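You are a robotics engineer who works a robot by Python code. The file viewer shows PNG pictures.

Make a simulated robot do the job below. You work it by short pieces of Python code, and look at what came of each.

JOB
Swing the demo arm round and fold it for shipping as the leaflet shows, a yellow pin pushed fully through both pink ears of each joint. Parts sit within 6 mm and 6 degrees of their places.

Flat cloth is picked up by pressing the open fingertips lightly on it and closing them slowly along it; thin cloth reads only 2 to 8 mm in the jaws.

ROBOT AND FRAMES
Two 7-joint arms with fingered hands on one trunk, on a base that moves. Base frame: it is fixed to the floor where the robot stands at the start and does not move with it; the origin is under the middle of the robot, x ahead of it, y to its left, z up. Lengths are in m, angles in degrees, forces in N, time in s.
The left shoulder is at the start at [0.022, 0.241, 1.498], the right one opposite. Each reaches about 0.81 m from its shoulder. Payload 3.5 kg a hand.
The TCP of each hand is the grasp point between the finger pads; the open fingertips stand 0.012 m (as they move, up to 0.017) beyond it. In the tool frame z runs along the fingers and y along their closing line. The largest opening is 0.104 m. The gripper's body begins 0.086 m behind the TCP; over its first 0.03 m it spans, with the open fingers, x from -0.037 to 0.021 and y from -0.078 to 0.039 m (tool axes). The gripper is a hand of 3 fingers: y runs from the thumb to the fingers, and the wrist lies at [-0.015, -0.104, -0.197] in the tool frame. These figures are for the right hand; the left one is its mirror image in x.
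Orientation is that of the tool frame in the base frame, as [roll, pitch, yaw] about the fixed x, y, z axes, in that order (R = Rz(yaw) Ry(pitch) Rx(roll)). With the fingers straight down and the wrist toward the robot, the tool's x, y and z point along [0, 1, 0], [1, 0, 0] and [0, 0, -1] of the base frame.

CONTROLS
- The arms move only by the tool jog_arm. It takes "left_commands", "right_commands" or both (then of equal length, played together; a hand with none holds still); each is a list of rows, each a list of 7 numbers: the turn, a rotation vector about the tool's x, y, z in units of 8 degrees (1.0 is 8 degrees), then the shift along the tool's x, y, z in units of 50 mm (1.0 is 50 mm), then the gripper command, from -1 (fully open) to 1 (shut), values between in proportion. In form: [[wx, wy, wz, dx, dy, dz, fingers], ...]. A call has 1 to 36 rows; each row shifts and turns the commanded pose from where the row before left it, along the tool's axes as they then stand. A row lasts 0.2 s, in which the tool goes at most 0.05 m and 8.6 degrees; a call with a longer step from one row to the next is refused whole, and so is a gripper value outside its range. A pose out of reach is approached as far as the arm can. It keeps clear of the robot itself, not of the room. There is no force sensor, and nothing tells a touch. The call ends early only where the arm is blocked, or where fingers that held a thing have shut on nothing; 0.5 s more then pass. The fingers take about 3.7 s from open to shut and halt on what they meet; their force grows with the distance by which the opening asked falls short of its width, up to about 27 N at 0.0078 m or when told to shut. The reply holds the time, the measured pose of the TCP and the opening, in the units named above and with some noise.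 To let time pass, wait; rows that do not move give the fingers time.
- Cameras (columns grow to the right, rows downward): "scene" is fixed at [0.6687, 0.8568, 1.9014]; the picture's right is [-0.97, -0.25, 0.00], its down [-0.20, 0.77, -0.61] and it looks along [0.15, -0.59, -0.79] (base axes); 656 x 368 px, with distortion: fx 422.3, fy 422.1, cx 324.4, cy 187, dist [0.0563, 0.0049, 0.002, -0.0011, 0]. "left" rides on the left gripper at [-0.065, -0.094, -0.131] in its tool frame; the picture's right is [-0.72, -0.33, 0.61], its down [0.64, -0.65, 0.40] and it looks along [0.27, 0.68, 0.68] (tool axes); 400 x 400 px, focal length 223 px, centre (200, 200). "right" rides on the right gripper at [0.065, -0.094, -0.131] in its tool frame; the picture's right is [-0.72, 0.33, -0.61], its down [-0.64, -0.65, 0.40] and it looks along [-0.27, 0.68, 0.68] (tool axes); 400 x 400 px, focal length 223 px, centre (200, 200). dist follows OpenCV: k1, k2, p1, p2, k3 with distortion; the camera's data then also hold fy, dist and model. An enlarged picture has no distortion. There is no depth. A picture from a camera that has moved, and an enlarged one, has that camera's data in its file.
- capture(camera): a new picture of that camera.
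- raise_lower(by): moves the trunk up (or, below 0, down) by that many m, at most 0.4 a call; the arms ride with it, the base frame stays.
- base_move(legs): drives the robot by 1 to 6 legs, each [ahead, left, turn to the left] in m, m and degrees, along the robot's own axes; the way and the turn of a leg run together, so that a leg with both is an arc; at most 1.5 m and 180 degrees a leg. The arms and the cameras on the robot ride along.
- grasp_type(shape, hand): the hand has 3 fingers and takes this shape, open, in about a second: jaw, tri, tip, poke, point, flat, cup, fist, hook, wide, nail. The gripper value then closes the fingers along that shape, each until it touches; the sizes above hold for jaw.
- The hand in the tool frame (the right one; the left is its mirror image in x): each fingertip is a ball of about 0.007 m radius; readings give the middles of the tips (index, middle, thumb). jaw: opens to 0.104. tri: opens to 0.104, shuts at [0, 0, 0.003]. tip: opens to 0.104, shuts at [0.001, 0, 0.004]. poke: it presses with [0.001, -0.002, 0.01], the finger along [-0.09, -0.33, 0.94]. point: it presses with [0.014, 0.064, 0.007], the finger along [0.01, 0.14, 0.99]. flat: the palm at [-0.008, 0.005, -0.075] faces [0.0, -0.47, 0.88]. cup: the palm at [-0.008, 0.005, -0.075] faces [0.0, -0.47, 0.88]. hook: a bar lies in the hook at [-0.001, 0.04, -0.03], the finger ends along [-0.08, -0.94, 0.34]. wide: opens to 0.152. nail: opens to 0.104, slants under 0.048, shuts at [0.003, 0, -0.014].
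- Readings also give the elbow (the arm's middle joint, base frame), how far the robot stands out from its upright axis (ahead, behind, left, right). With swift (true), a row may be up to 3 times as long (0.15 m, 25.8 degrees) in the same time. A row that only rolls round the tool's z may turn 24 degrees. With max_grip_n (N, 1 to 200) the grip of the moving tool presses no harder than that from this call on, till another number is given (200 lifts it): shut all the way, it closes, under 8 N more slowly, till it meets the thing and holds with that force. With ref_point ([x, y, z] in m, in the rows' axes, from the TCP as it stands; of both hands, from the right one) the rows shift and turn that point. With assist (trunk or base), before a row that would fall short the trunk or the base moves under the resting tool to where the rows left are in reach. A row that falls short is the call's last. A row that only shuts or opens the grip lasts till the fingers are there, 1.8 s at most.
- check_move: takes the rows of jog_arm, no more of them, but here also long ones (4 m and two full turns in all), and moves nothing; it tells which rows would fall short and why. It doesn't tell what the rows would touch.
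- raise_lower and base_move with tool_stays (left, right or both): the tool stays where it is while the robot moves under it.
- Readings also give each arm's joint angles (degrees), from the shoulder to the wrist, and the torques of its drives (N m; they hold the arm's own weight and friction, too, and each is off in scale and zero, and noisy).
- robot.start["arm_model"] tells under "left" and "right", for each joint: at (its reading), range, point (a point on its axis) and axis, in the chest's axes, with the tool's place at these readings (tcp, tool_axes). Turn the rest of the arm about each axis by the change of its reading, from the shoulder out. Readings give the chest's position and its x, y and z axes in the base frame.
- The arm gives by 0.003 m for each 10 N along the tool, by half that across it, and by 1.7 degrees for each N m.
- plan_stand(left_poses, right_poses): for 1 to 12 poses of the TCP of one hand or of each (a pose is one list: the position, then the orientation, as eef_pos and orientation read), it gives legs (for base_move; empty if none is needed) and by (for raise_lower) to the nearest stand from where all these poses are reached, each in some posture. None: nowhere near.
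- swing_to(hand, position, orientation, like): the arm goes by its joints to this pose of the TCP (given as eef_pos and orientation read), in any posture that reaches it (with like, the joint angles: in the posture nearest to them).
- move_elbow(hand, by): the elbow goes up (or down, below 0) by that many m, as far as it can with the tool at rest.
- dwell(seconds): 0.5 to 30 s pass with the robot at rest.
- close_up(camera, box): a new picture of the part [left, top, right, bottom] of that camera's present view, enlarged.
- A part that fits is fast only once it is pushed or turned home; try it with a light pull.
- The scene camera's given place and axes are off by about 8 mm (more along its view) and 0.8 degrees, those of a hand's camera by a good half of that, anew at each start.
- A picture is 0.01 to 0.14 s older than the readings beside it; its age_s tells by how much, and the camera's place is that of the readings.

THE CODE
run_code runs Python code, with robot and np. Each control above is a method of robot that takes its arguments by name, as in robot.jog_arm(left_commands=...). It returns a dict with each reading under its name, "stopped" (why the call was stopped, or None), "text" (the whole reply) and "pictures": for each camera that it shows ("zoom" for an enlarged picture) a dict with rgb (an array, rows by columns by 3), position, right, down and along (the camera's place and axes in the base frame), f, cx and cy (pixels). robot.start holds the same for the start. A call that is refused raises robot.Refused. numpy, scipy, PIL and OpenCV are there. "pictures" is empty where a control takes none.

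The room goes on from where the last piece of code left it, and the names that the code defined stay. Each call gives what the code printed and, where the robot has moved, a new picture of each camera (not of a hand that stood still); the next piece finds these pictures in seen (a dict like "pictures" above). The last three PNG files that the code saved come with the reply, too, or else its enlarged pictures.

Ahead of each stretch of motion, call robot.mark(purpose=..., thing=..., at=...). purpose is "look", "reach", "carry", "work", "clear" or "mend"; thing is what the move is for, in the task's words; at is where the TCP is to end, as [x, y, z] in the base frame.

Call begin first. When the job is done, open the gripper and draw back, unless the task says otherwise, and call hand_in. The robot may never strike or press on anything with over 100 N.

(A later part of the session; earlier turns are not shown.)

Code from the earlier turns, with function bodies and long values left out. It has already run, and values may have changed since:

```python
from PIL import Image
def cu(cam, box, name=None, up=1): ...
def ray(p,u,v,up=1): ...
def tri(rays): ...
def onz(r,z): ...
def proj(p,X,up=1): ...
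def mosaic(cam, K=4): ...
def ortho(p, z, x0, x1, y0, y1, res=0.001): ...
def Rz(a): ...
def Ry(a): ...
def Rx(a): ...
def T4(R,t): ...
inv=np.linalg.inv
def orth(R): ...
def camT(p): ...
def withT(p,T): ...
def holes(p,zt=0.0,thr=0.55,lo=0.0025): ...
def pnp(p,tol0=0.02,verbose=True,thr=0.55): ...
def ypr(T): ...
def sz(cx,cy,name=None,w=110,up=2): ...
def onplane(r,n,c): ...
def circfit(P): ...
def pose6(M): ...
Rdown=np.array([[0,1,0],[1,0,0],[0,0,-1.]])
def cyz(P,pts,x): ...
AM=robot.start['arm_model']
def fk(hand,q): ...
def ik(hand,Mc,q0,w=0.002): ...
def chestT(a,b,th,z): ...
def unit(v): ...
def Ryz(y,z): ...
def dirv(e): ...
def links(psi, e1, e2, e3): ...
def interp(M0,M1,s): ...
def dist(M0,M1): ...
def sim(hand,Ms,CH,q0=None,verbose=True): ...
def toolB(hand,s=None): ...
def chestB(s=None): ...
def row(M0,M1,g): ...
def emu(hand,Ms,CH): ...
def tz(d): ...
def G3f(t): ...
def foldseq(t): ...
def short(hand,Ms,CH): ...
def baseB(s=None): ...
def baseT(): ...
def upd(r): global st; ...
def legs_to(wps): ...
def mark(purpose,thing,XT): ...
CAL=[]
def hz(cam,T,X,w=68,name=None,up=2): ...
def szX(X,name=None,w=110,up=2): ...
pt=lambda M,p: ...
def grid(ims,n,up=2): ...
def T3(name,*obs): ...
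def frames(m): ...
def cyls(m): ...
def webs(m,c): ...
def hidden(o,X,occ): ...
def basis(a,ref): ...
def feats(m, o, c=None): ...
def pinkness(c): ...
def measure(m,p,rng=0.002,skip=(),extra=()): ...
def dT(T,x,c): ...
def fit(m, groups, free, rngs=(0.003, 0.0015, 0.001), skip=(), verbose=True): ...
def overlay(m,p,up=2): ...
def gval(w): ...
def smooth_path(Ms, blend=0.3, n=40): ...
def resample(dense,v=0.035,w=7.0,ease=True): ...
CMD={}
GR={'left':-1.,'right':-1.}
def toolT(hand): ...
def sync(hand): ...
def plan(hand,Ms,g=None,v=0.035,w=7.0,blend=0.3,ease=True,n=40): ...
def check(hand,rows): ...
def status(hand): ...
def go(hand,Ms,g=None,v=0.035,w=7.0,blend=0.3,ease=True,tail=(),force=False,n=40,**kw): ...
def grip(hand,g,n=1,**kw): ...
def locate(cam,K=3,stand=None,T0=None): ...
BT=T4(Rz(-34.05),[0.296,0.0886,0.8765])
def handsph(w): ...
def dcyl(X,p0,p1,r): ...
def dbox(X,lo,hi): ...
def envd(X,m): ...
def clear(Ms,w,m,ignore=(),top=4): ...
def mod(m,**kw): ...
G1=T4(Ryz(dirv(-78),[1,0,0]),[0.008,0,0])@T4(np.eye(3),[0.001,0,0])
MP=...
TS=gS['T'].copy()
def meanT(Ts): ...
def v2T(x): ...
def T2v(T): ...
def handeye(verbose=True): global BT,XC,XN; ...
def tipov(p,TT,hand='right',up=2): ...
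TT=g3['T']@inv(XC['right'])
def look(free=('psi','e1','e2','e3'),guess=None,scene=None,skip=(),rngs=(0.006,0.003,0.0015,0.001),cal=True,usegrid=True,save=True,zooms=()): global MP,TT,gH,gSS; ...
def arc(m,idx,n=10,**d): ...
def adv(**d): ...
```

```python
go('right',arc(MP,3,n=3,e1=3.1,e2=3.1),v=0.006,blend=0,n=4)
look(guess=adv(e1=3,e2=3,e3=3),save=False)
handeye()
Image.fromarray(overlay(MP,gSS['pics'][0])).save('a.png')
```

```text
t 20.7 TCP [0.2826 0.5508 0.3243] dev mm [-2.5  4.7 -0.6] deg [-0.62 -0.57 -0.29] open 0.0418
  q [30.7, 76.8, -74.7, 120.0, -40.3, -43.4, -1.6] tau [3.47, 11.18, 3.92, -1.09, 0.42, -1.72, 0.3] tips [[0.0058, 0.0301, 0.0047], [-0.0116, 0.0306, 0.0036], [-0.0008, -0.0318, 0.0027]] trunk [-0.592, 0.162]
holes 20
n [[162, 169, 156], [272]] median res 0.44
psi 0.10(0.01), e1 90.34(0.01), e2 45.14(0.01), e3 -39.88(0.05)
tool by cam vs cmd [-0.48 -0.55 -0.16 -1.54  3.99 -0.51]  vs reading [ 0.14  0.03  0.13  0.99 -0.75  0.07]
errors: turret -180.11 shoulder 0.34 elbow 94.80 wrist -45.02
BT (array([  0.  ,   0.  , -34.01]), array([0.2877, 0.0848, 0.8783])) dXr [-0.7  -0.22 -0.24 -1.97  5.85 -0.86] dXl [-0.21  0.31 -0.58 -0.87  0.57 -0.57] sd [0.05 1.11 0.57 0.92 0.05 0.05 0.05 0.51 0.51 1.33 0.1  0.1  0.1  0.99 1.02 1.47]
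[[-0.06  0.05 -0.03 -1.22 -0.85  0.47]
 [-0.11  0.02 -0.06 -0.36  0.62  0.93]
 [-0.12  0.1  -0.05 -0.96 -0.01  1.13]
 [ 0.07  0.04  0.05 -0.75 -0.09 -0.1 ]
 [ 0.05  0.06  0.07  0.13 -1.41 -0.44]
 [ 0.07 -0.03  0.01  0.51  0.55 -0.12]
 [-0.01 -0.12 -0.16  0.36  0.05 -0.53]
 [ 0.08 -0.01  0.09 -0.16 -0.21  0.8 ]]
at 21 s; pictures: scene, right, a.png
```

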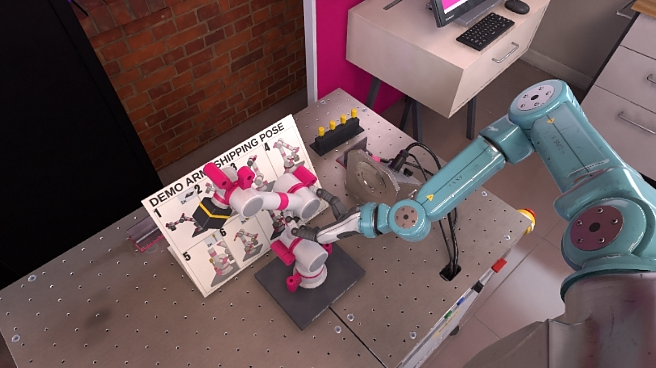

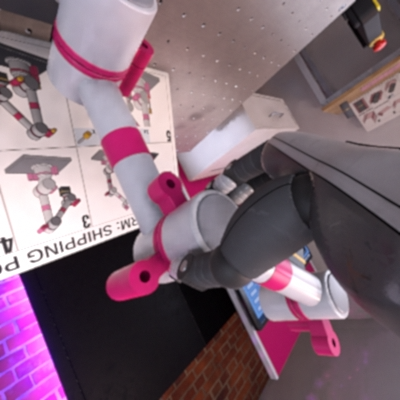

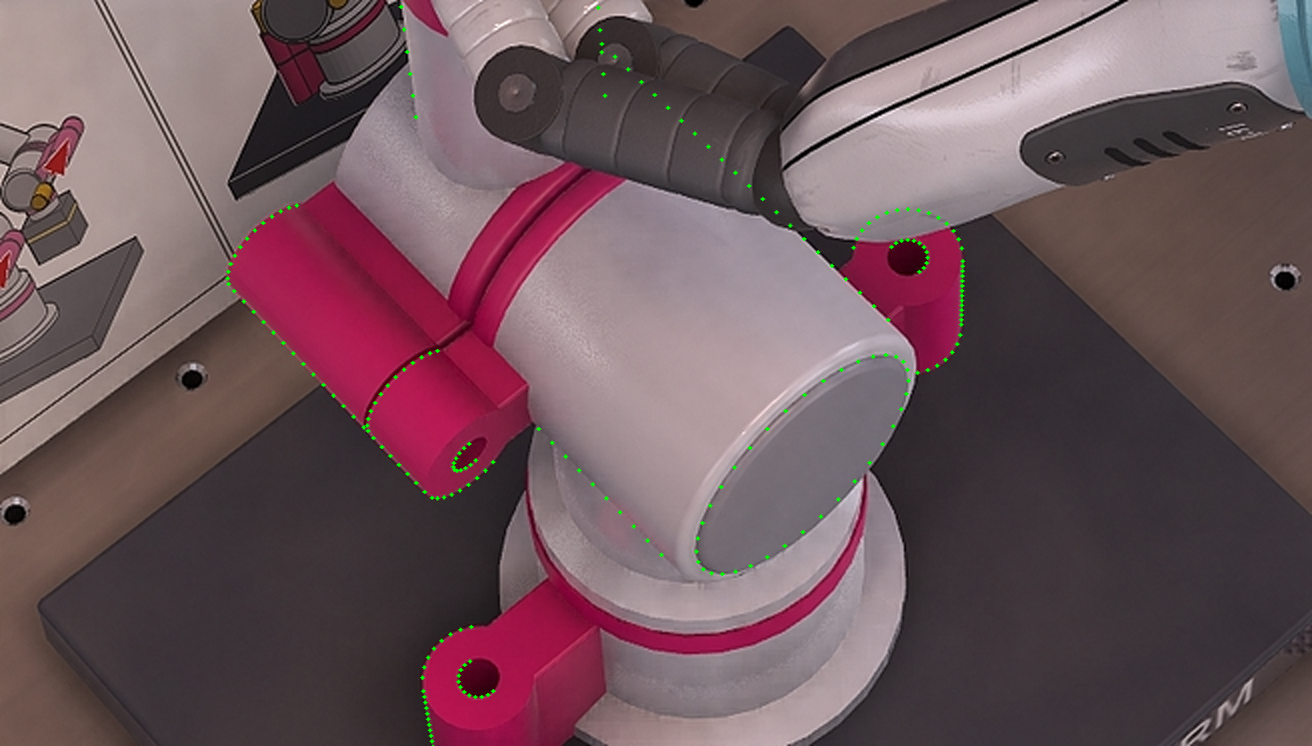

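```python
G2=T4(Ryz(dirv(90),[1,0,0]),[0.054,0.066,0])
g2_=frames(MP)[4]@G2
here=frames(MP)[3]@G1
wp=[here@tz(-0.06),g2_@tz(-0.095),g2_@tz(-0.04)]
rows,ps=plan('right',wp,gval(0.075),blend=0.35);print(len(rows),check('right',rows),clear(ps,0.075,MP))
print(clear([g2_@tz(d) for d in np.linspace(-0.06,0,7)],0.07,MP))
ms=[mod(MP,e3=MP['e3']+d) for d in np.linspace(0,45,6)]
print(clear([frames(m)[4]@G2 for m in ms],0.044,ms))
```

```text
16 every row is in reach [('h2', (0.0057, 'tip', 0)), ('t2', (0.0155, 'tip', 0)), ('e2s', (0.0205, 'tip', 0)), ('bx', (0.0212, 'tip', 15))]
[('bx', (0.0083, 'tip', 6)), ('h3', (0.0262, 'palm', 6)), ('t2', (0.041, 'palm', 6)), ('e3l', (0.0434, 'fing', 6))]
[('bx', (-0.0047, 'tip', 5)), ('h3', (0.0249, 'fing', 5)), ('t2', (0.0387, 'fing', 0)), ('e3s', (0.0434, 'fing', 5))]
at 21 s; pictures: scene
```

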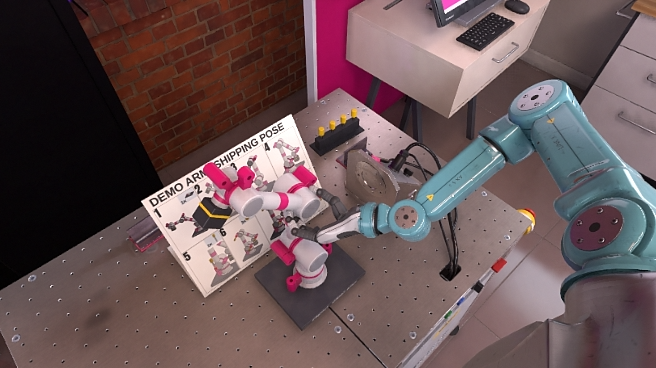

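```python
mark('clear','demo arm (elbow housing)',wp[0])
go('right',[interp(CMD['right'],here,0.8)],v=0.01,tail=[gval(0.075)])
mark('reach','demo arm (tool block)',g2_)
go('right',wp,gval(0.075),blend=0.35)
look()
```

```text
t 22.2 TCP [0.285  0.5511 0.3227] dev mm [1.6 0.9 1.5] deg [-0.23  0.04  0.11] open 0.0782
  q [31.5, 76.4, -74.9, 120.6, -36.9, -44.2, -5.2] tau [5.99, 7.04, 4.89, 2.24, -0.5, -0.33, -0.01] tips [[0.0055, 0.0455, 0.0049], [-0.0108, 0.0451, 0.0041], [-0.0002, -0.046, 0.0027]] trunk [-0.592, 0.162]
t 25.8 TCP [0.2895 0.723  0.4042] dev mm [-0.8  0.1  0.6] deg [-0.06  0.32  0.18] open 0.0776
  q [30.7, 39.3, -66.3, 98.4, -82.3, -67.2, 71.2] tau [9.49, 3.43, 4.8, 3.75, -0.52, -0.35, 0.02] tips [[0.0055, 0.0455, 0.0049], [-0.0108, 0.0451, 0.0041], [-0.0002, -0.046, 0.0027]] trunk [-0.592, 0.162]
no holes too many indices for array: array is 1-dimensional, but 2 were indexed
n [[105, 177, 162], [31]] median res 0.35
psi 0.11(0.01), e1 90.42(0.01), e2 45.14(0.01), e3 -39.88(0.04)
tool by cam vs cmd [-0.03  0.4   0.14 -2.03 -0.27  1.29]  vs reading [ 0.03  0.09 -0.04 -1.28 -0.38  0.64]
errors: turret -180.10 shoulder 0.42 elbow 94.71 wrist -45.01
at 26 s; pictures: scene, right, a.png, b.png
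```

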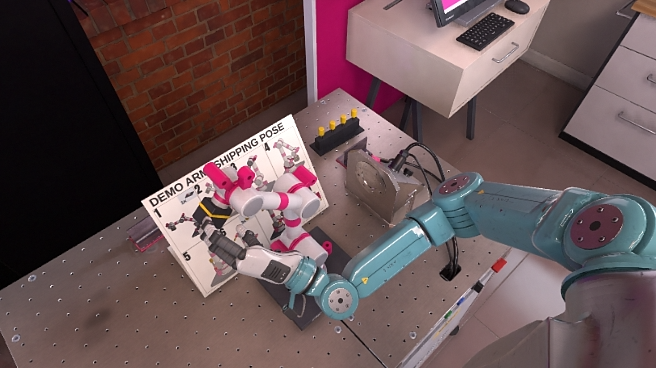

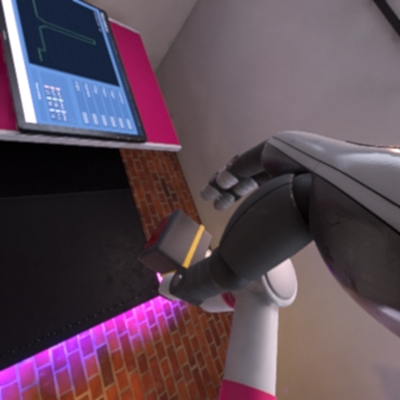

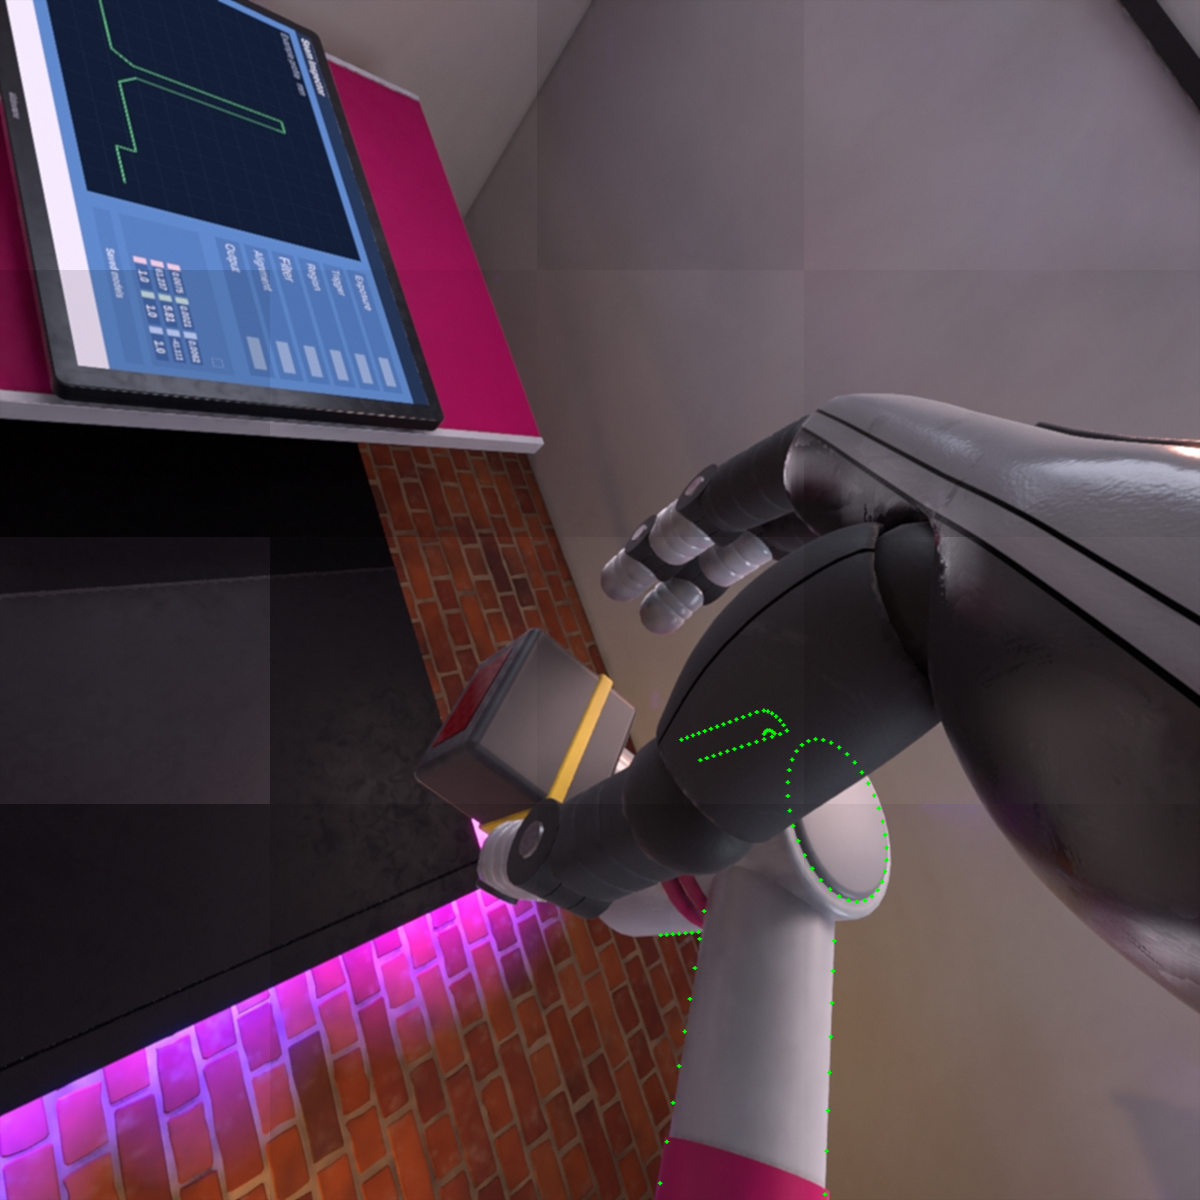

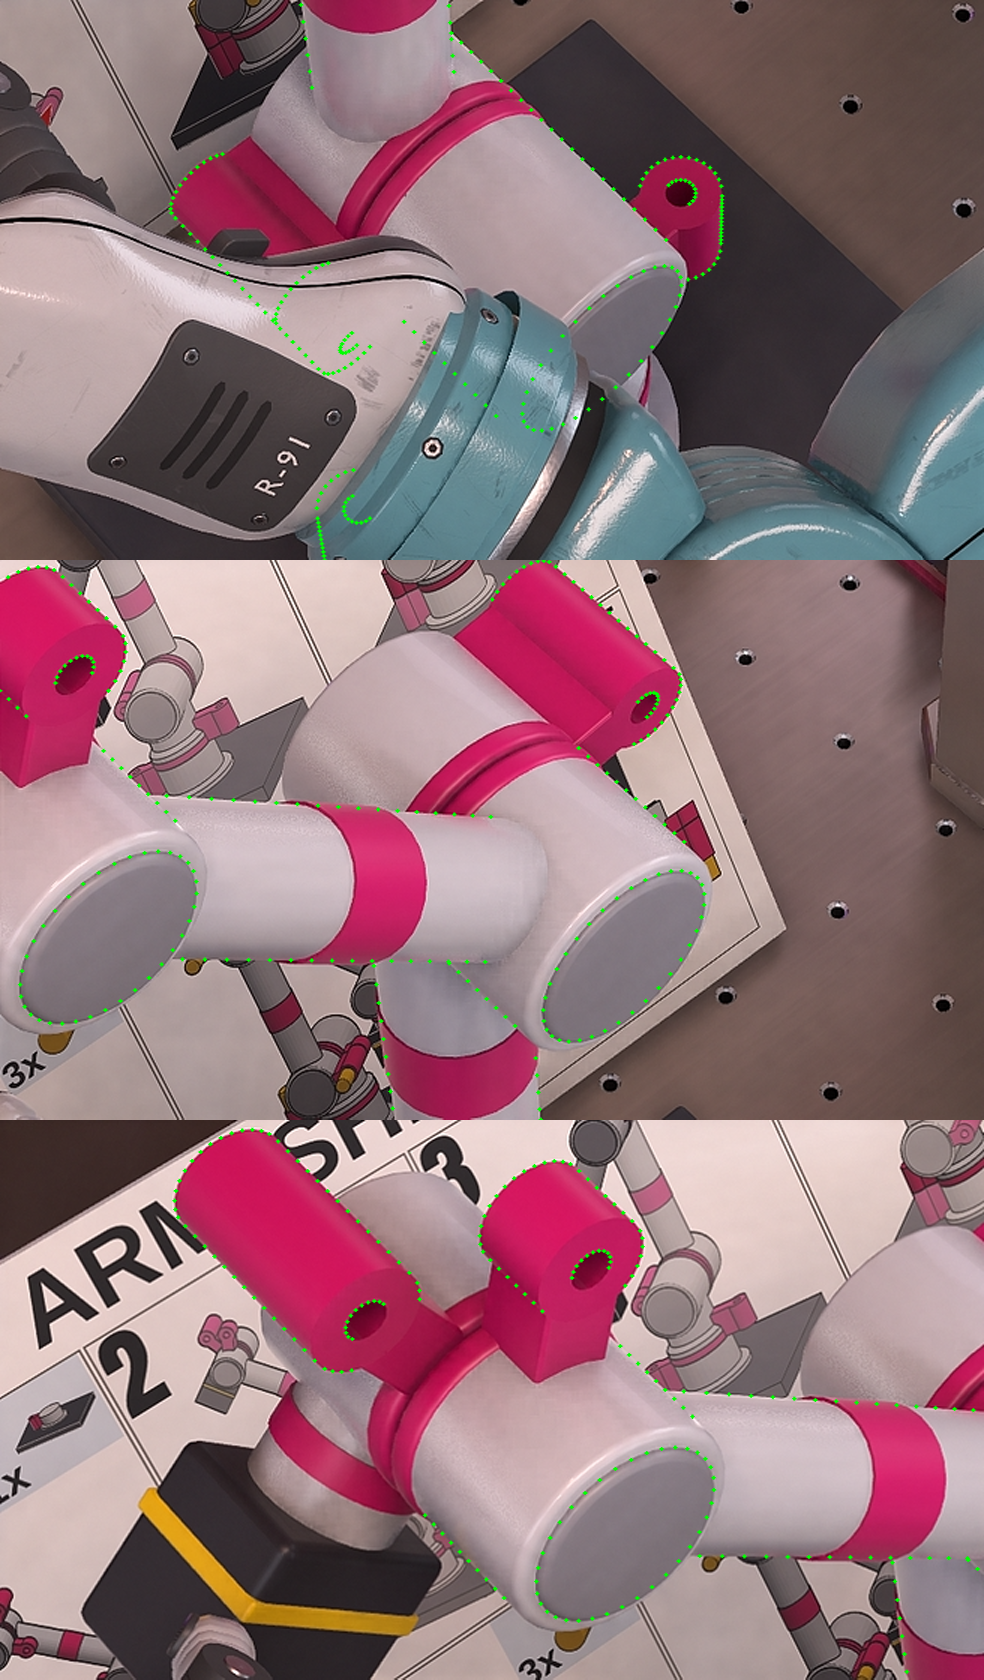

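```python
CAL.pop()
g2_=frames(MP)[4]@G2
go('right',[g2_],gval(0.058),v=0.02,tail=[1])
mark('work','demo arm: turn the wrist (step 3)',arc(MP,4,e3=45)[-1])
go('right',arc(MP,4,e3=35),v=0.01,w=6,blend=0,n=4)
look(guess=adv(e3=29,e2=0.5),rngs=(0.01,0.005,0.002,0.001),cal=False,usegrid=False)
```

```text
t 28.5 TCP [0.3297 0.7241 0.4042] dev mm [0.2 1.  0.9] deg [ 0.04  0.31 -0.03] open 0.037
  q [34.0, 38.5, -65.1, 91.1, -82.3, -63.4, 76.6] tau [10.64, 3.59, 5.21, 3.51, -0.51, -0.7, 0.03] tips [[0.0054, 0.0266, 0.0039], [-0.0122, 0.0278, 0.0034], [-0.0006, -0.0271, 0.0037]] trunk [-0.592, 0.162]
t 30.6 TCP [0.3295 0.7374 0.4404] dev mm [-1.1 -0.   0.7] deg [-0.23  0.3  -0.12] open 0.0366
  q [35.6, 25.2, -60.6, 80.9, -87.3, -79.6, 102.1] tau [11.29, 2.06, 5.67, 3.54, -0.46, -1.26, 0.06] tips [[0.0057, 0.0276, 0.0039], [-0.0106, 0.0282, 0.0036], [-0.0006, -0.0271, 0.0037]] trunk [-0.592, 0.162]
n [[157, 181, 108], [31]] median res 0.42
psi -0.10(0.02), e1 90.44(0.01), e2 45.18(0.01), e3 -14.76(0.07)
tool by cam vs cmd [-0.28  0.41 -0.02 -0.36 -1.59 -0.29]  vs reading [-0.05  0.11  0.11  0.74 -1.57 -1.02]
errors: turret -180.31 shoulder 0.44 elbow 94.74 wrist -19.94
at 31 s; pictures: scene, right, a.png, b.png
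```

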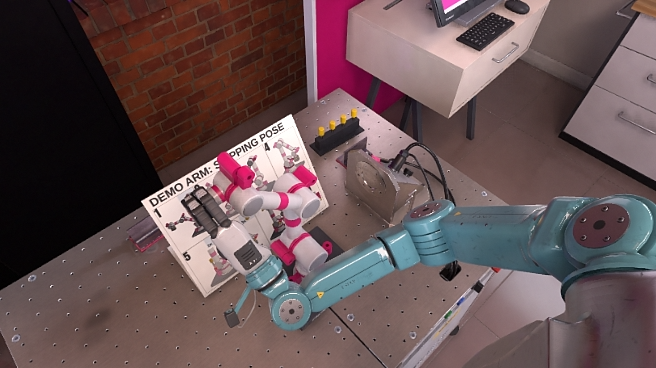

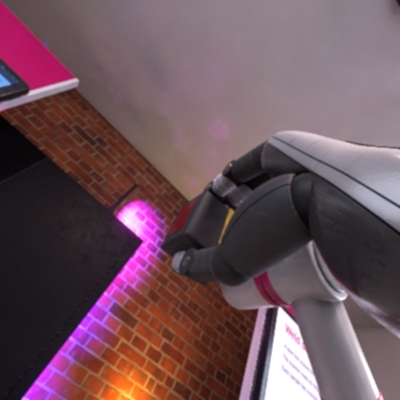

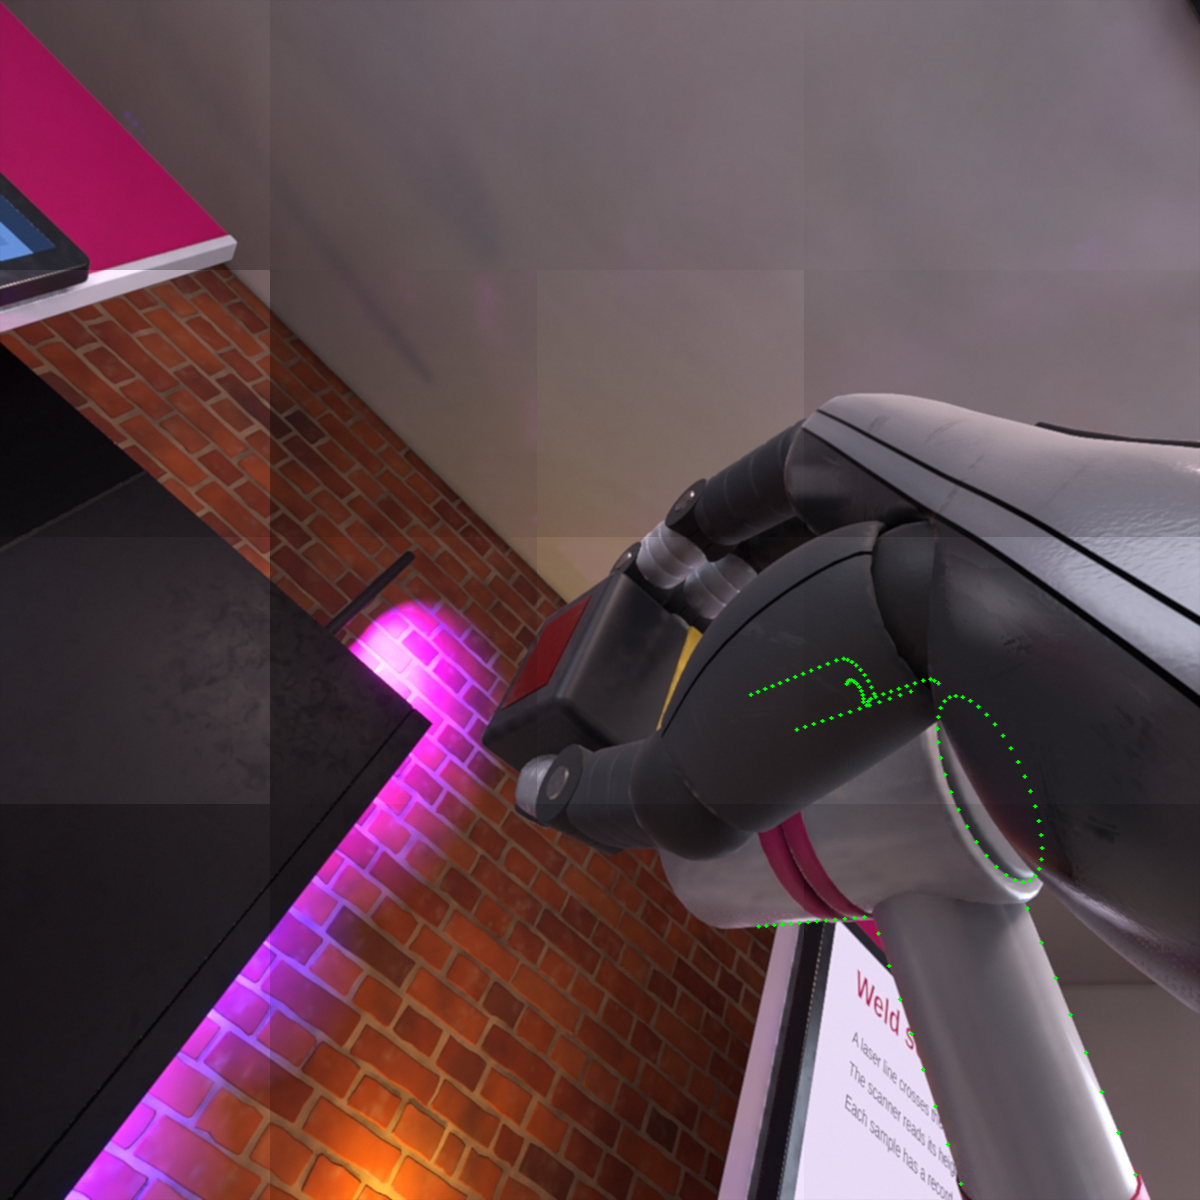

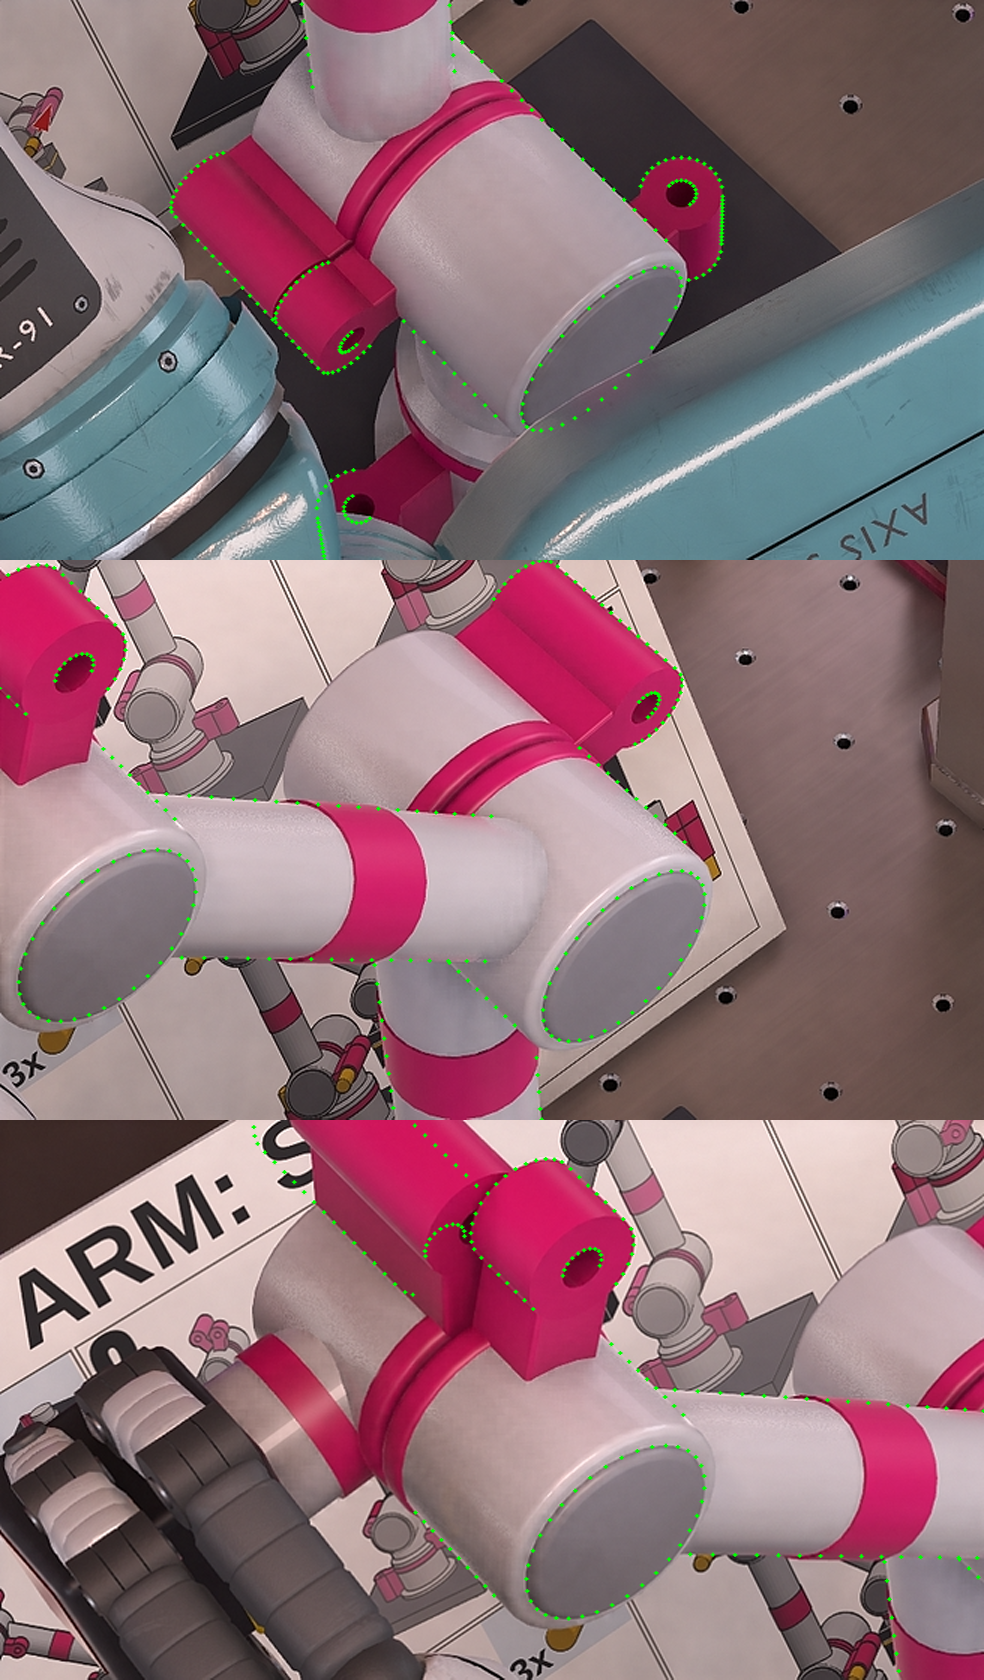

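```python
def slook(free,guess,Xs,rngs=(0.005,0.002,0.001),skip=()):
    global MP,gSS
    gSS=dict(pics=[szX(X) for X in Xs],T=TS.copy())
    MP=fit(mod(MP,**guess),[gSS],list(free),rngs=rngs,skip=skip)
    print('errors: turret %.2f shoulder %.2f elbow %.2f wrist %.2f'%(MP['psi']-MP['psi0']-180,MP['e1']-90,MP['e2']-MP['e1']+140,MP['e3']-MP['e2']+40))
    Image.fromarray(np.vstack([overlay(MP,p) for p in gSS['pics'][:2]])).save('a.png')
slook(('psi','e2','e3'),dict(e3=-7),[cyls(MP)['e3s'][1]])
```

```text
n [[91]] median res 0.32
psi -0.09(0.02), e2 45.17(0.01), e3 -5.66(0.06)
errors: turret -180.30 shoulder 0.44 elbow 94.73 wrist -10.83
at 31 s; pictures: a.png
```

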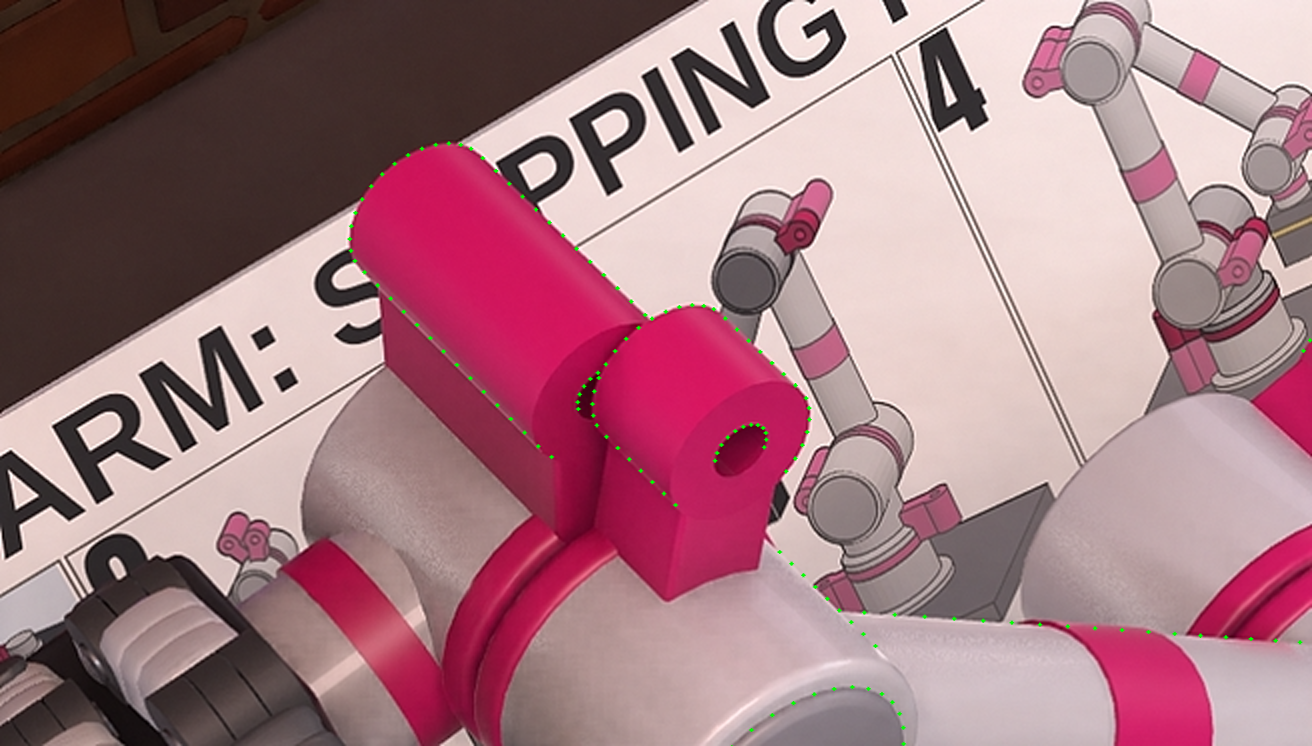

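```python
go('right',arc(MP,4,n=4,e3=10.6),v=0.005,w=4,blend=0,n=4)
slook(('psi','e2','e3'),adv(e3=10.6),[cyls(MP)['e3s'][1]])
```

```text
t 31.9 TCP [0.3304 0.7381 0.4532] dev mm [-0.2  0.7  1.7] deg [-0.13  0.3  -0.12] open 0.0366
  q [35.9, 21.8, -58.1, 79.3, -87.2, -83.4, 108.5] tau [10.94, 2.77, 5.16, 3.4, -0.37, -1.24, -0.03] tips [[0.0057, 0.0276, 0.0039], [-0.0106, 0.0282, 0.0036], [-0.0006, -0.0271, 0.0037]] trunk [-0.592, 0.162]
n [[83]] median res 0.26
psi -0.24(0.02), e2 45.25(0.01), e3 4.81(0.07)
errors: turret -180.45 shoulder 0.44 elbow 94.81 wrist -0.44
at 32 s; pictures: scene, right, a.png
```

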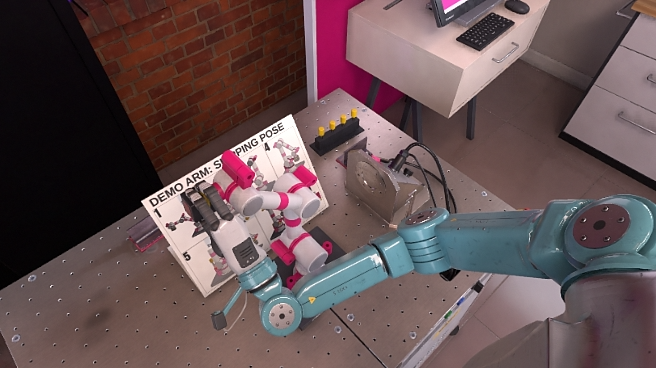

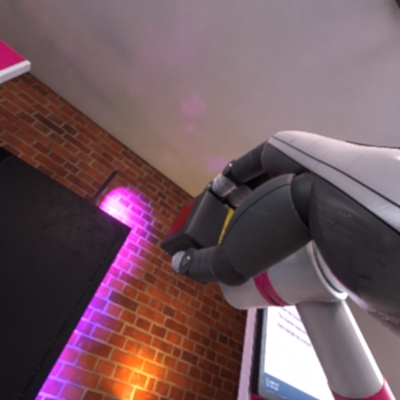

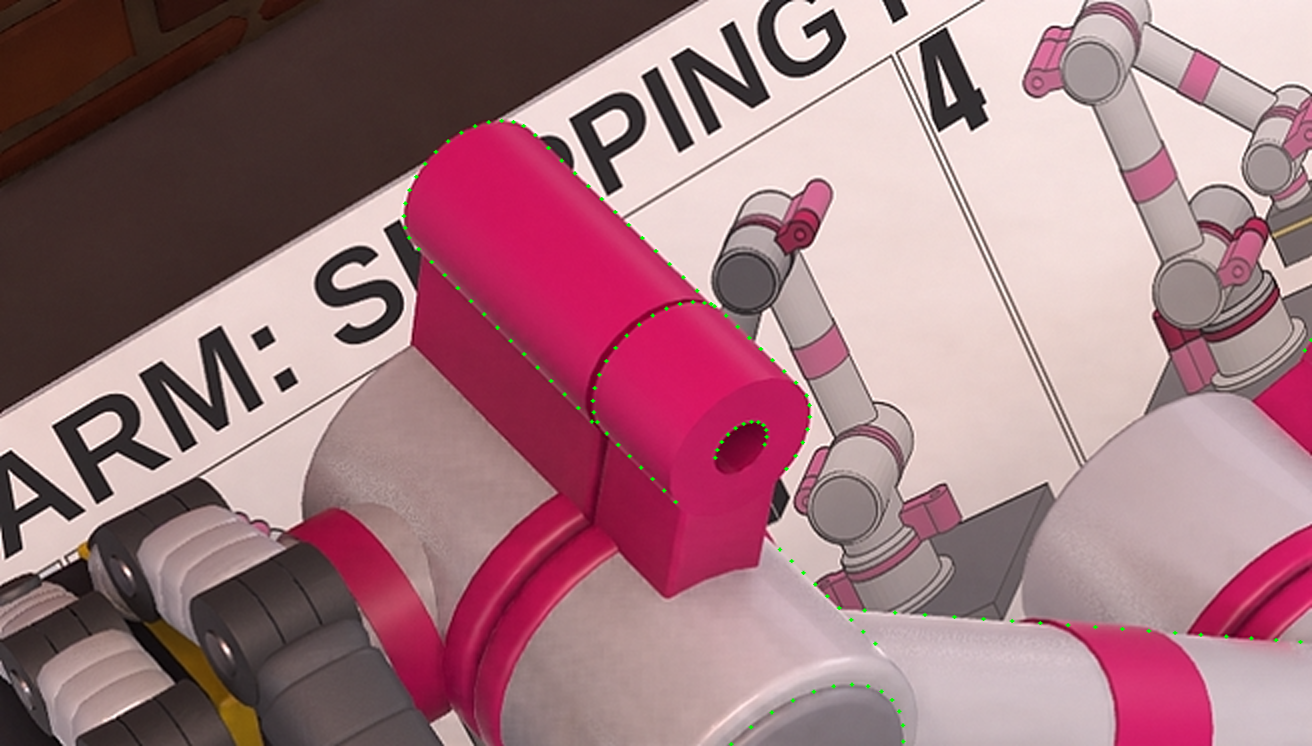

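```python
go('right',arc(MP,4,n=1,e3=0.5),v=0.005,w=4,blend=0,n=4)
mark('clear','demo arm (tool block)',CMD['right']@tz(-0.08))
grip('right',gval(0.062))
slook(('psi','e2','e3'),adv(e3=0.4),[cyls(MP)['e3s'][1]])
def G3f(t,y=0.11): return T4(Ry(t)@Rdown,[MP['xt2'],y,0])
def seq3(t,y):
    g=frames(MP)[3]@G3f(t,y)
    b=CMD['right']@tz(-0.075)
    pre=g@tz(-0.06)
    mid=interp(b,pre,0.55);mid[:3,3]+=[-0.05,0,0.045]
    Ms=[b,mid,pre,g]
    for e in (15,-15,-53): Ms.append(frames(mod(MP,e2=e))[3]@G3f(t,y))
    for ps in (20,40,60,80,100,120,140,160,175,188): Ms.append(frames(mod(MP,e2=-50,psi=ps))[3]@G3f(t,y))
    Ms.append(frames(mod(MP,e2=-50,psi=180))[3]@G3f(t,y)@tz(-0.05))
    return Ms
def chk(Ms,hand='right'):
    cur=CMD[hand];rows=[]
    for M in Ms: rows.append(row(cur,M,GR[hand]));cur=M
    return check(hand,rows)
for y in (0.10,0.11):
  for t in (5,10,15,20,25,30): print(y,t,chk(seq3(t,y))[:170])
```

```text
t 32.3 TCP [0.3304 0.7381 0.4537] dev mm [-0.1  0.6  1.7] deg [-0.23  0.3  -0.32] open 0.0366
  q [36.0, 21.5, -58.0, 79.1, -87.3, -83.6, 108.9] tau [11.6, 1.42, 4.77, 3.29, -0.52, -1.08, 0.09] tips [[0.0057, 0.0276, 0.0039], [-0.0106, 0.0282, 0.0036], [-0.0006, -0.0271, 0.0037]] trunk [-0.592, 0.162]
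t 33.7 TCP [0.3289 0.7372 0.452 ] dev mm [-1.2 -1.   0.1] deg [-0.13  0.3  -0.02] open 0.0614
  q [35.9, 21.5, -58.0, 79.2, -87.2, -83.7, 108.9] tau [11.72, 0.35, 3.83, 3.57, -0.62, -0.19, 0.03] tips [[0.0059, 0.0385, 0.004], [-0.011, 0.0381, 0.0047], [-0.0004, -0.0388, 0.0024]] trunk [-0.592, 0.162]
n [[79]] median res 0.23
psi -0.25(0.03), e2 45.31(0.01), e3 5.40(0.07)
errors: turret -180.46 shoulder 0.44 elbow 94.87 wrist 0.09
0.1 5 right hand would fall short: row 2, 3, 13, 14, 15, 16, 17, 18 (row 2: joint 4 at its end (1 is at the shoulder); short by 0.009 m and 4.0 degrees; another posture of the 
0.1 10 right hand would fall short: row 2 (row 2: joint 4 at its end (1 is at the shoulder); short by 0.008 m and 5.0 degrees; another posture of the arm reaches the last pose; 
0.1 15 right hand would fall short: row 2 (row 2: joint 4 at its end (1 is at the shoulder); short by 0.006 m and 3.0 degrees; another posture of the arm reaches the last pose; 
0.1 20 every row is in reach
0.1 25 every row is in reach
0.1 30 right hand would fall short: row 7 (row 7: the arm is stretched; short by 0.013 m and 8.0 degrees; another posture of the arm reaches the last pose; with assist the robot
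0.11 5 right hand would fall short: row 2, 3, 17, 18 (row 2: joint 4 at its end (1 is at the shoulder); short by 0.008 m and 4.0 degrees; another posture of the arm reaches the 
0.11 10 right hand would fall short: row 2, 17 (row 2: joint 4 at its end (1 is at the shoulder); short by 0.008 m and 4.0 degrees; another posture of the arm reaches the last po
0.11 15 right hand would fall short: row 2 (row 2: joint 4 at its end (1 is at the shoulder); short by 0.005 m and 3.0 degrees; another posture of the arm reaches the last pose; 
0.11 20 every row is in reach
0.11 25 right hand would fall short: row 7 (row 7: the arm is stretched; short by 0.007 m and 4.0 degrees; another posture of the arm reaches the last pose; with assist the robot
0.11 30 right hand would fall short: row 7 (row 7: the arm is stretched; short by 0.019 m and 10.0 degrees; another posture of the arm reaches the last pose; with assist the robo
at 34 s; pictures: scene, right, a.png
```

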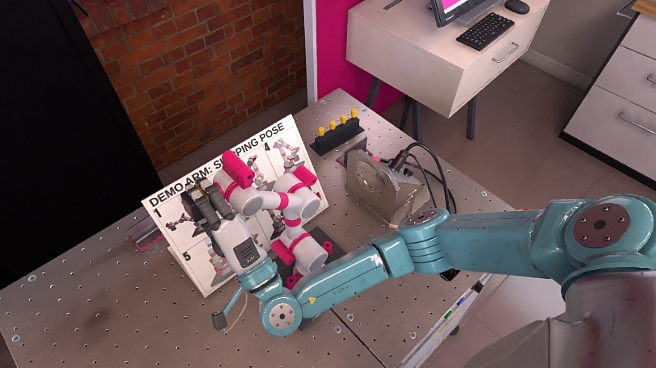

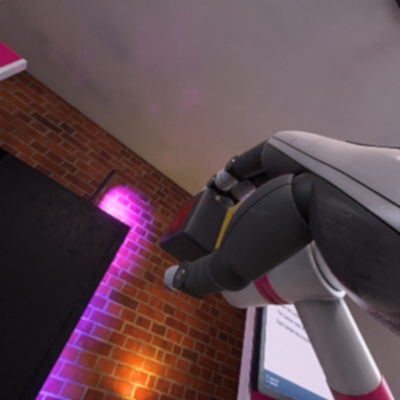

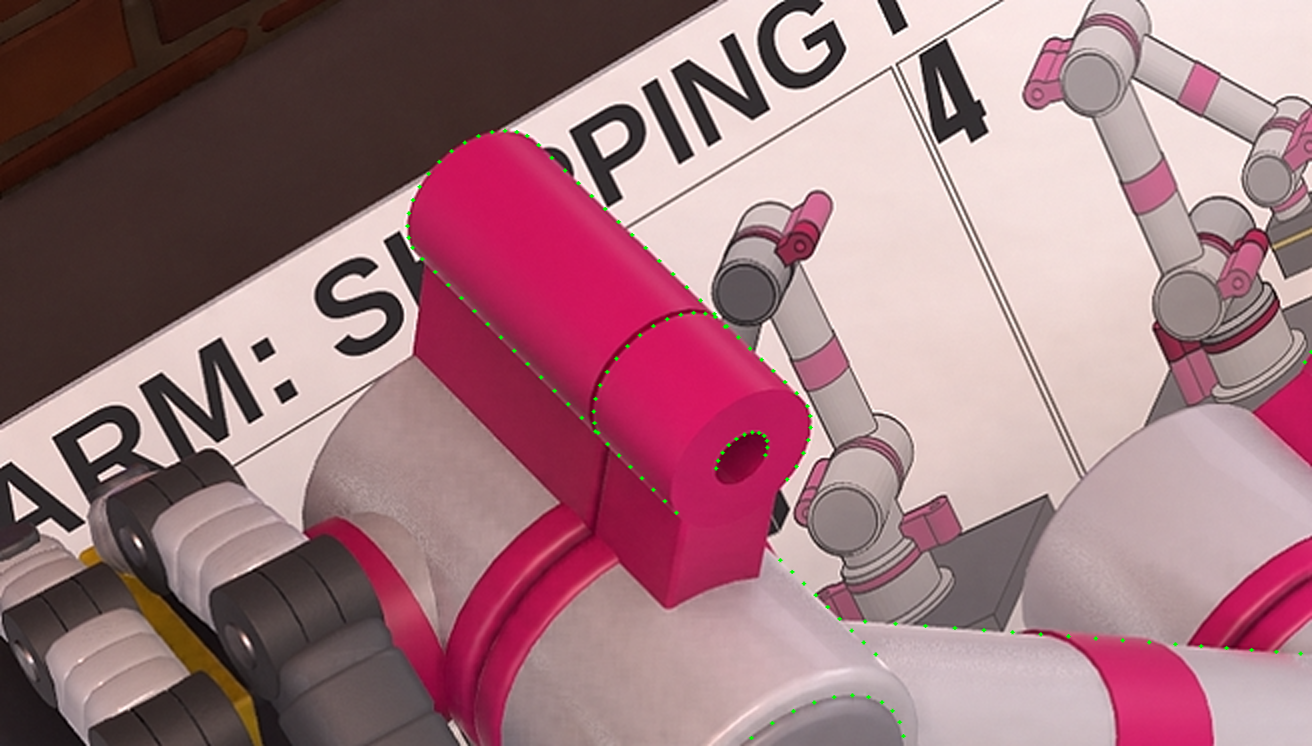

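```python
t_,y_=20,0.108
g=frames(MP)[3]@G3f(t_,y_)
b=CMD['right']@tz(-0.08);pre=g@tz(-0.055)
for off in ([-0.05,0,0.045],[-0.04,0,0.02],[-0.03,-0.01,0.02],[-0.04,-0.02,0.01]):
    mid=interp(b,pre,0.5);mid[:3,3]+=off
    rows,ps=plan('right',[b,mid,pre,g],gval(0.062),blend=0.4,w=8);print(off,len(rows),check('right',rows)[:100],clear(ps,0.062,MP))
ms=[mod(MP,e2=e,e3=e-40) for e in np.linspace(45,-52,8)]+[mod(MP,e2=-50,e3=-90,psi=p) for p in np.linspace(0,185,12)]
print(clear([frames(m)[3]@G3f(t_,y_) for m in ms],0.032,ms,top=7))
```

```text
[-0.05, 0, 0.045] 19 every row is in reach [('e3s', (-0.0062, 'tip', 11)), ('bx', (0.0043, 'tip', 0)), ('e3l', (0.0056, 'tip', 12)), ('h3', (0.0131, 'tip', 12))]
[-0.04, 0, 0.02] 19 every row is in reach [('e3s', (-0.0038, 'tip', 10)), ('h3', (0.0028, 'tip', 11)), ('bx', (0.0043, 'tip', 0)), ('e3l', (0.0079, 'tip', 11))]
[-0.03, -0.01, 0.02] 19 every row is in reach [('e3s', (-0.0061, 'tip', 10)), ('bx', (0.0043, 'tip', 0)), ('e3l', (0.0061, 'tip', 11)), ('h3', (0.0074, 'tip', 10))]
[-0.04, -0.02, 0.01] 19 every row is in reach [('e3s', (0.0042, 'tip', 9)), ('bx', (0.0043, 'tip', 0)), ('h3', (0.0044, 'tip', 6)), ('t2', (0.0143, 'tip', 9))]
[('t2', (-0.0005, 'tip', 0)), ('h3', (0.0228, 'fing', 19)), ('t1', (0.0289, 'tip', 7)), ('e3l', (0.0515, 'fing', 0)), ('bx', (0.0527, 'tip', 19)), ('e3s', (0.0553, 'thumb', 19)), ('h2', (0.0581, 'fing', 19))]
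at 34 s; pictures: scene
```

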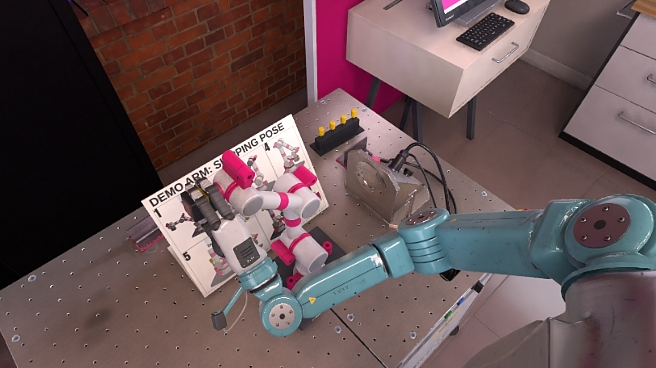

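```python
b=CMD['right']@tz(-0.095);pre=g@T4(np.eye(3),[-0.012,-0.003,-0.048])
print(b[:3,3],pre[:3,3],g[:3,3])
for s,pos in ((0.65,[0.215,0.60,0.44]),(0.6,[0.22,0.595,0.445]),(0.7,[0.215,0.59,0.445]),(0.8,[0.21,0.59,0.44])):
    mid=interp(b,pre,s);mid[:3,3]=pos
    rows,ps=plan('right',[b,mid,pre,g],gval(0.062),blend=0.35,w=8)
    dn=[x[0] for x in smooth_path([CMD['right'],b,mid,pre,g],0.35,12)]
    print(s,pos,len(rows),check('right',rows)[:100],clear(dn,0.062,MP,top=5),chk([b,mid,pre]+seq3(t_,y_)[3:])[:120])
```

```text
[0.2338 0.7381 0.4531] [0.2986 0.5874 0.4263] [0.2851 0.6287 0.4024]
0.65 [0.215, 0.6, 0.44] 20 right hand would fall short: row 11 (row 11: joint 4 at its end (1 is at the shoulder); short by 0.0 [('bx', (0.0037, 'tip', 0)), ('h3', (0.0108, 'tip', 24)), ('t2', (0.0144, 'tip', 65)), ('e3s', (0.0301, 'tip', 25)), ('e3l', (0.0436, 'fing', 0))] right hand would fall short: row 2, 14 (row 2: joint 4 at its end (1 is at the shoulder); short by 0.037 m and 20.0 degr
0.6 [0.22, 0.595, 0.445] 20 right hand would fall short: row 11 (row 11: joint 4 at its end (1 is at the shoulder); short by 0.0 [('bx', (0.0037, 'tip', 0)), ('h3', (0.0122, 'tip', 23)), ('t2', (0.0144, 'tip', 65)), ('e3s', (0.0284, 'tip', 25)), ('e3l', (0.0436, 'fing', 0))] right hand would fall short: row 2, 14 (row 2: joint 4 at its end (1 is at the shoulder); short by 0.035 m and 17.0 degr
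0.7 [0.215, 0.59, 0.445] 20 right hand would fall short: row 11, 12 (row 11: joint 4 at its end (1 is at the shoulder); short by [('bx', (0.0037, 'tip', 0)), ('h3', (0.0112, 'tip', 22)), ('t2', (0.0144, 'tip', 65)), ('e3s', (0.0287, 'tip', 24)), ('e3l', (0.0436, 'fing', 0))] right hand would fall short: row 2, 5, 6, 7, 8, 9, 10, 11, 12, 13, 15, 16, 17, 18 (row 2: joint 4 at its end (1 is at th
0.8 [0.21, 0.59, 0.44] 20 right hand would fall short: row 11, 12 (row 11: joint 4 at its end (1 is at the shoulder); short by [('bx', (0.0037, 'tip', 0)), ('h3', (0.009, 'tip', 23)), ('t2', (0.0144, 'tip', 65)), ('e3s', (0.0297, 'tip', 23)), ('e3l', (0.0436, 'fing', 0))] right hand would fall short: row 2, 6, 7, 8, 9, 10, 11, 12, 13, 15, 16, 17, 18 (row 2: joint 4 at its end (1 is at the s
at 34 s; pictures: scene
```

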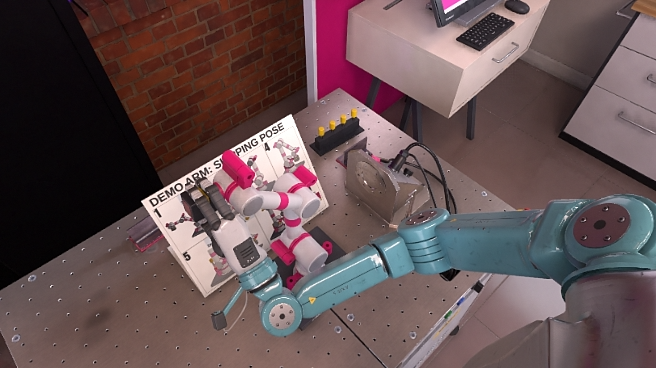

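```python
SH=pt(inv(BT)@chestB(),AM['right']['point'][1]);print(SH)
rg=np.random.default_rng(0);cands=[]
b=CMD['right']@tz(-0.075)
for i in range(300):
    mid=interp(b,pre,rg.uniform(0.3,1.0));mid[:3,3]=[rg.uniform(0.19,0.28),rg.uniform(0.58,0.72),rg.uniform(0.42,0.58)]
    dn=[x[0] for x in smooth_path([CMD['right'],b,mid,pre,g],0.35,4)]
    wd=min(np.linalg.norm(pt(M,[-0.015,-0.104,-0.197])-SH) for M in dn)
    if wd<0.205: continue
    c=clear(dn[4:-4],0.062,MP,top=1)[0][1][0]
    if c<0.012: continue
    cands.append((len(resample(smooth_path([CMD['right'],b,mid,pre,g],0.35,4),0.035,8)),sum(dist(x,y)[0] for x,y in zip(dn[:-1],dn[1:])),c,wd,mid))
cands.sort(key=lambda x:x[1]+0.01*x[0])
for c in cands[:8]:
    rows,ps=plan('right',[b,c[4],pre,g],gval(0.062),blend=0.35,w=8)
    print(c[:4],c[4][:3,3],check('right',rows)[:60],chk(ps[1::2]+seq3(t_,y_)[3:])[:120])
```

```text
[-0.1633  0.4629  0.6189]
(19, np.float64(0.2924914787706536), 0.013, np.float64(0.2471753942565336)) [0.2229 0.6333 0.459 ] every row is in reach right hand would fall short: row 20 (row 20: the arm can't take that pose from this posture; short by 0.011 m and 10.0 d
(19, np.float64(0.3065938488446512), 0.0144, np.float64(0.23227102473611447)) [0.222  0.6112 0.4651] right hand would fall short: row 10 (row 10: joint 4 at its  right hand would fall short: row 5 (row 5: joint 4 at its end (1 is at the shoulder); short by 0.011 m and 7.0 degrees; 
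(19, np.float64(0.3156065334012842), 0.0193, np.float64(0.23937102403445146)) [0.2065 0.6389 0.4805] right hand would fall short: row 9, 10 (row 9: joint 4 at it right hand would fall short: row 5, 20 (row 5: joint 4 at its end (1 is at the shoulder); short by 0.018 m and 14.0 degr
(19, np.float64(0.317586405855102), 0.015, np.float64(0.24577652220499277)) [0.2462 0.638  0.5183] every row is in reach every row is in reach
(19, np.float64(0.3178894926571953), 0.0213, np.float64(0.23390860578912215)) [0.2245 0.6031 0.4808] right hand would fall short: row 9 (row 9: joint 4 at its en right hand would fall short: row 5, 20 (row 5: joint 4 at its end (1 is at the shoulder); short by 0.017 m and 14.0 degr
(19, np.float64(0.33516657065508565), 0.0129, np.float64(0.25742364709378873)) [0.2633 0.6188 0.533 ] every row is in reach every row is in reach
(19, np.float64(0.33617478366025394), 0.0224, np.float64(0.22655777878502642)) [0.2069 0.5927 0.4733] right hand would fall short: row 8, 9, 10, 11 (row 8: joint  right hand would fall short: row 4, 5, 6, 7, 20 (row 4: joint 4 at its end (1 is at the shoulder); short by 0.008 m and 
(19, np.float64(0.33978108948586244), 0.0121, np.float64(0.2675521923661331)) [0.2754 0.6237 0.541 ] every row is in reach every row is in reach
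at 34 s; pictures: scene
```

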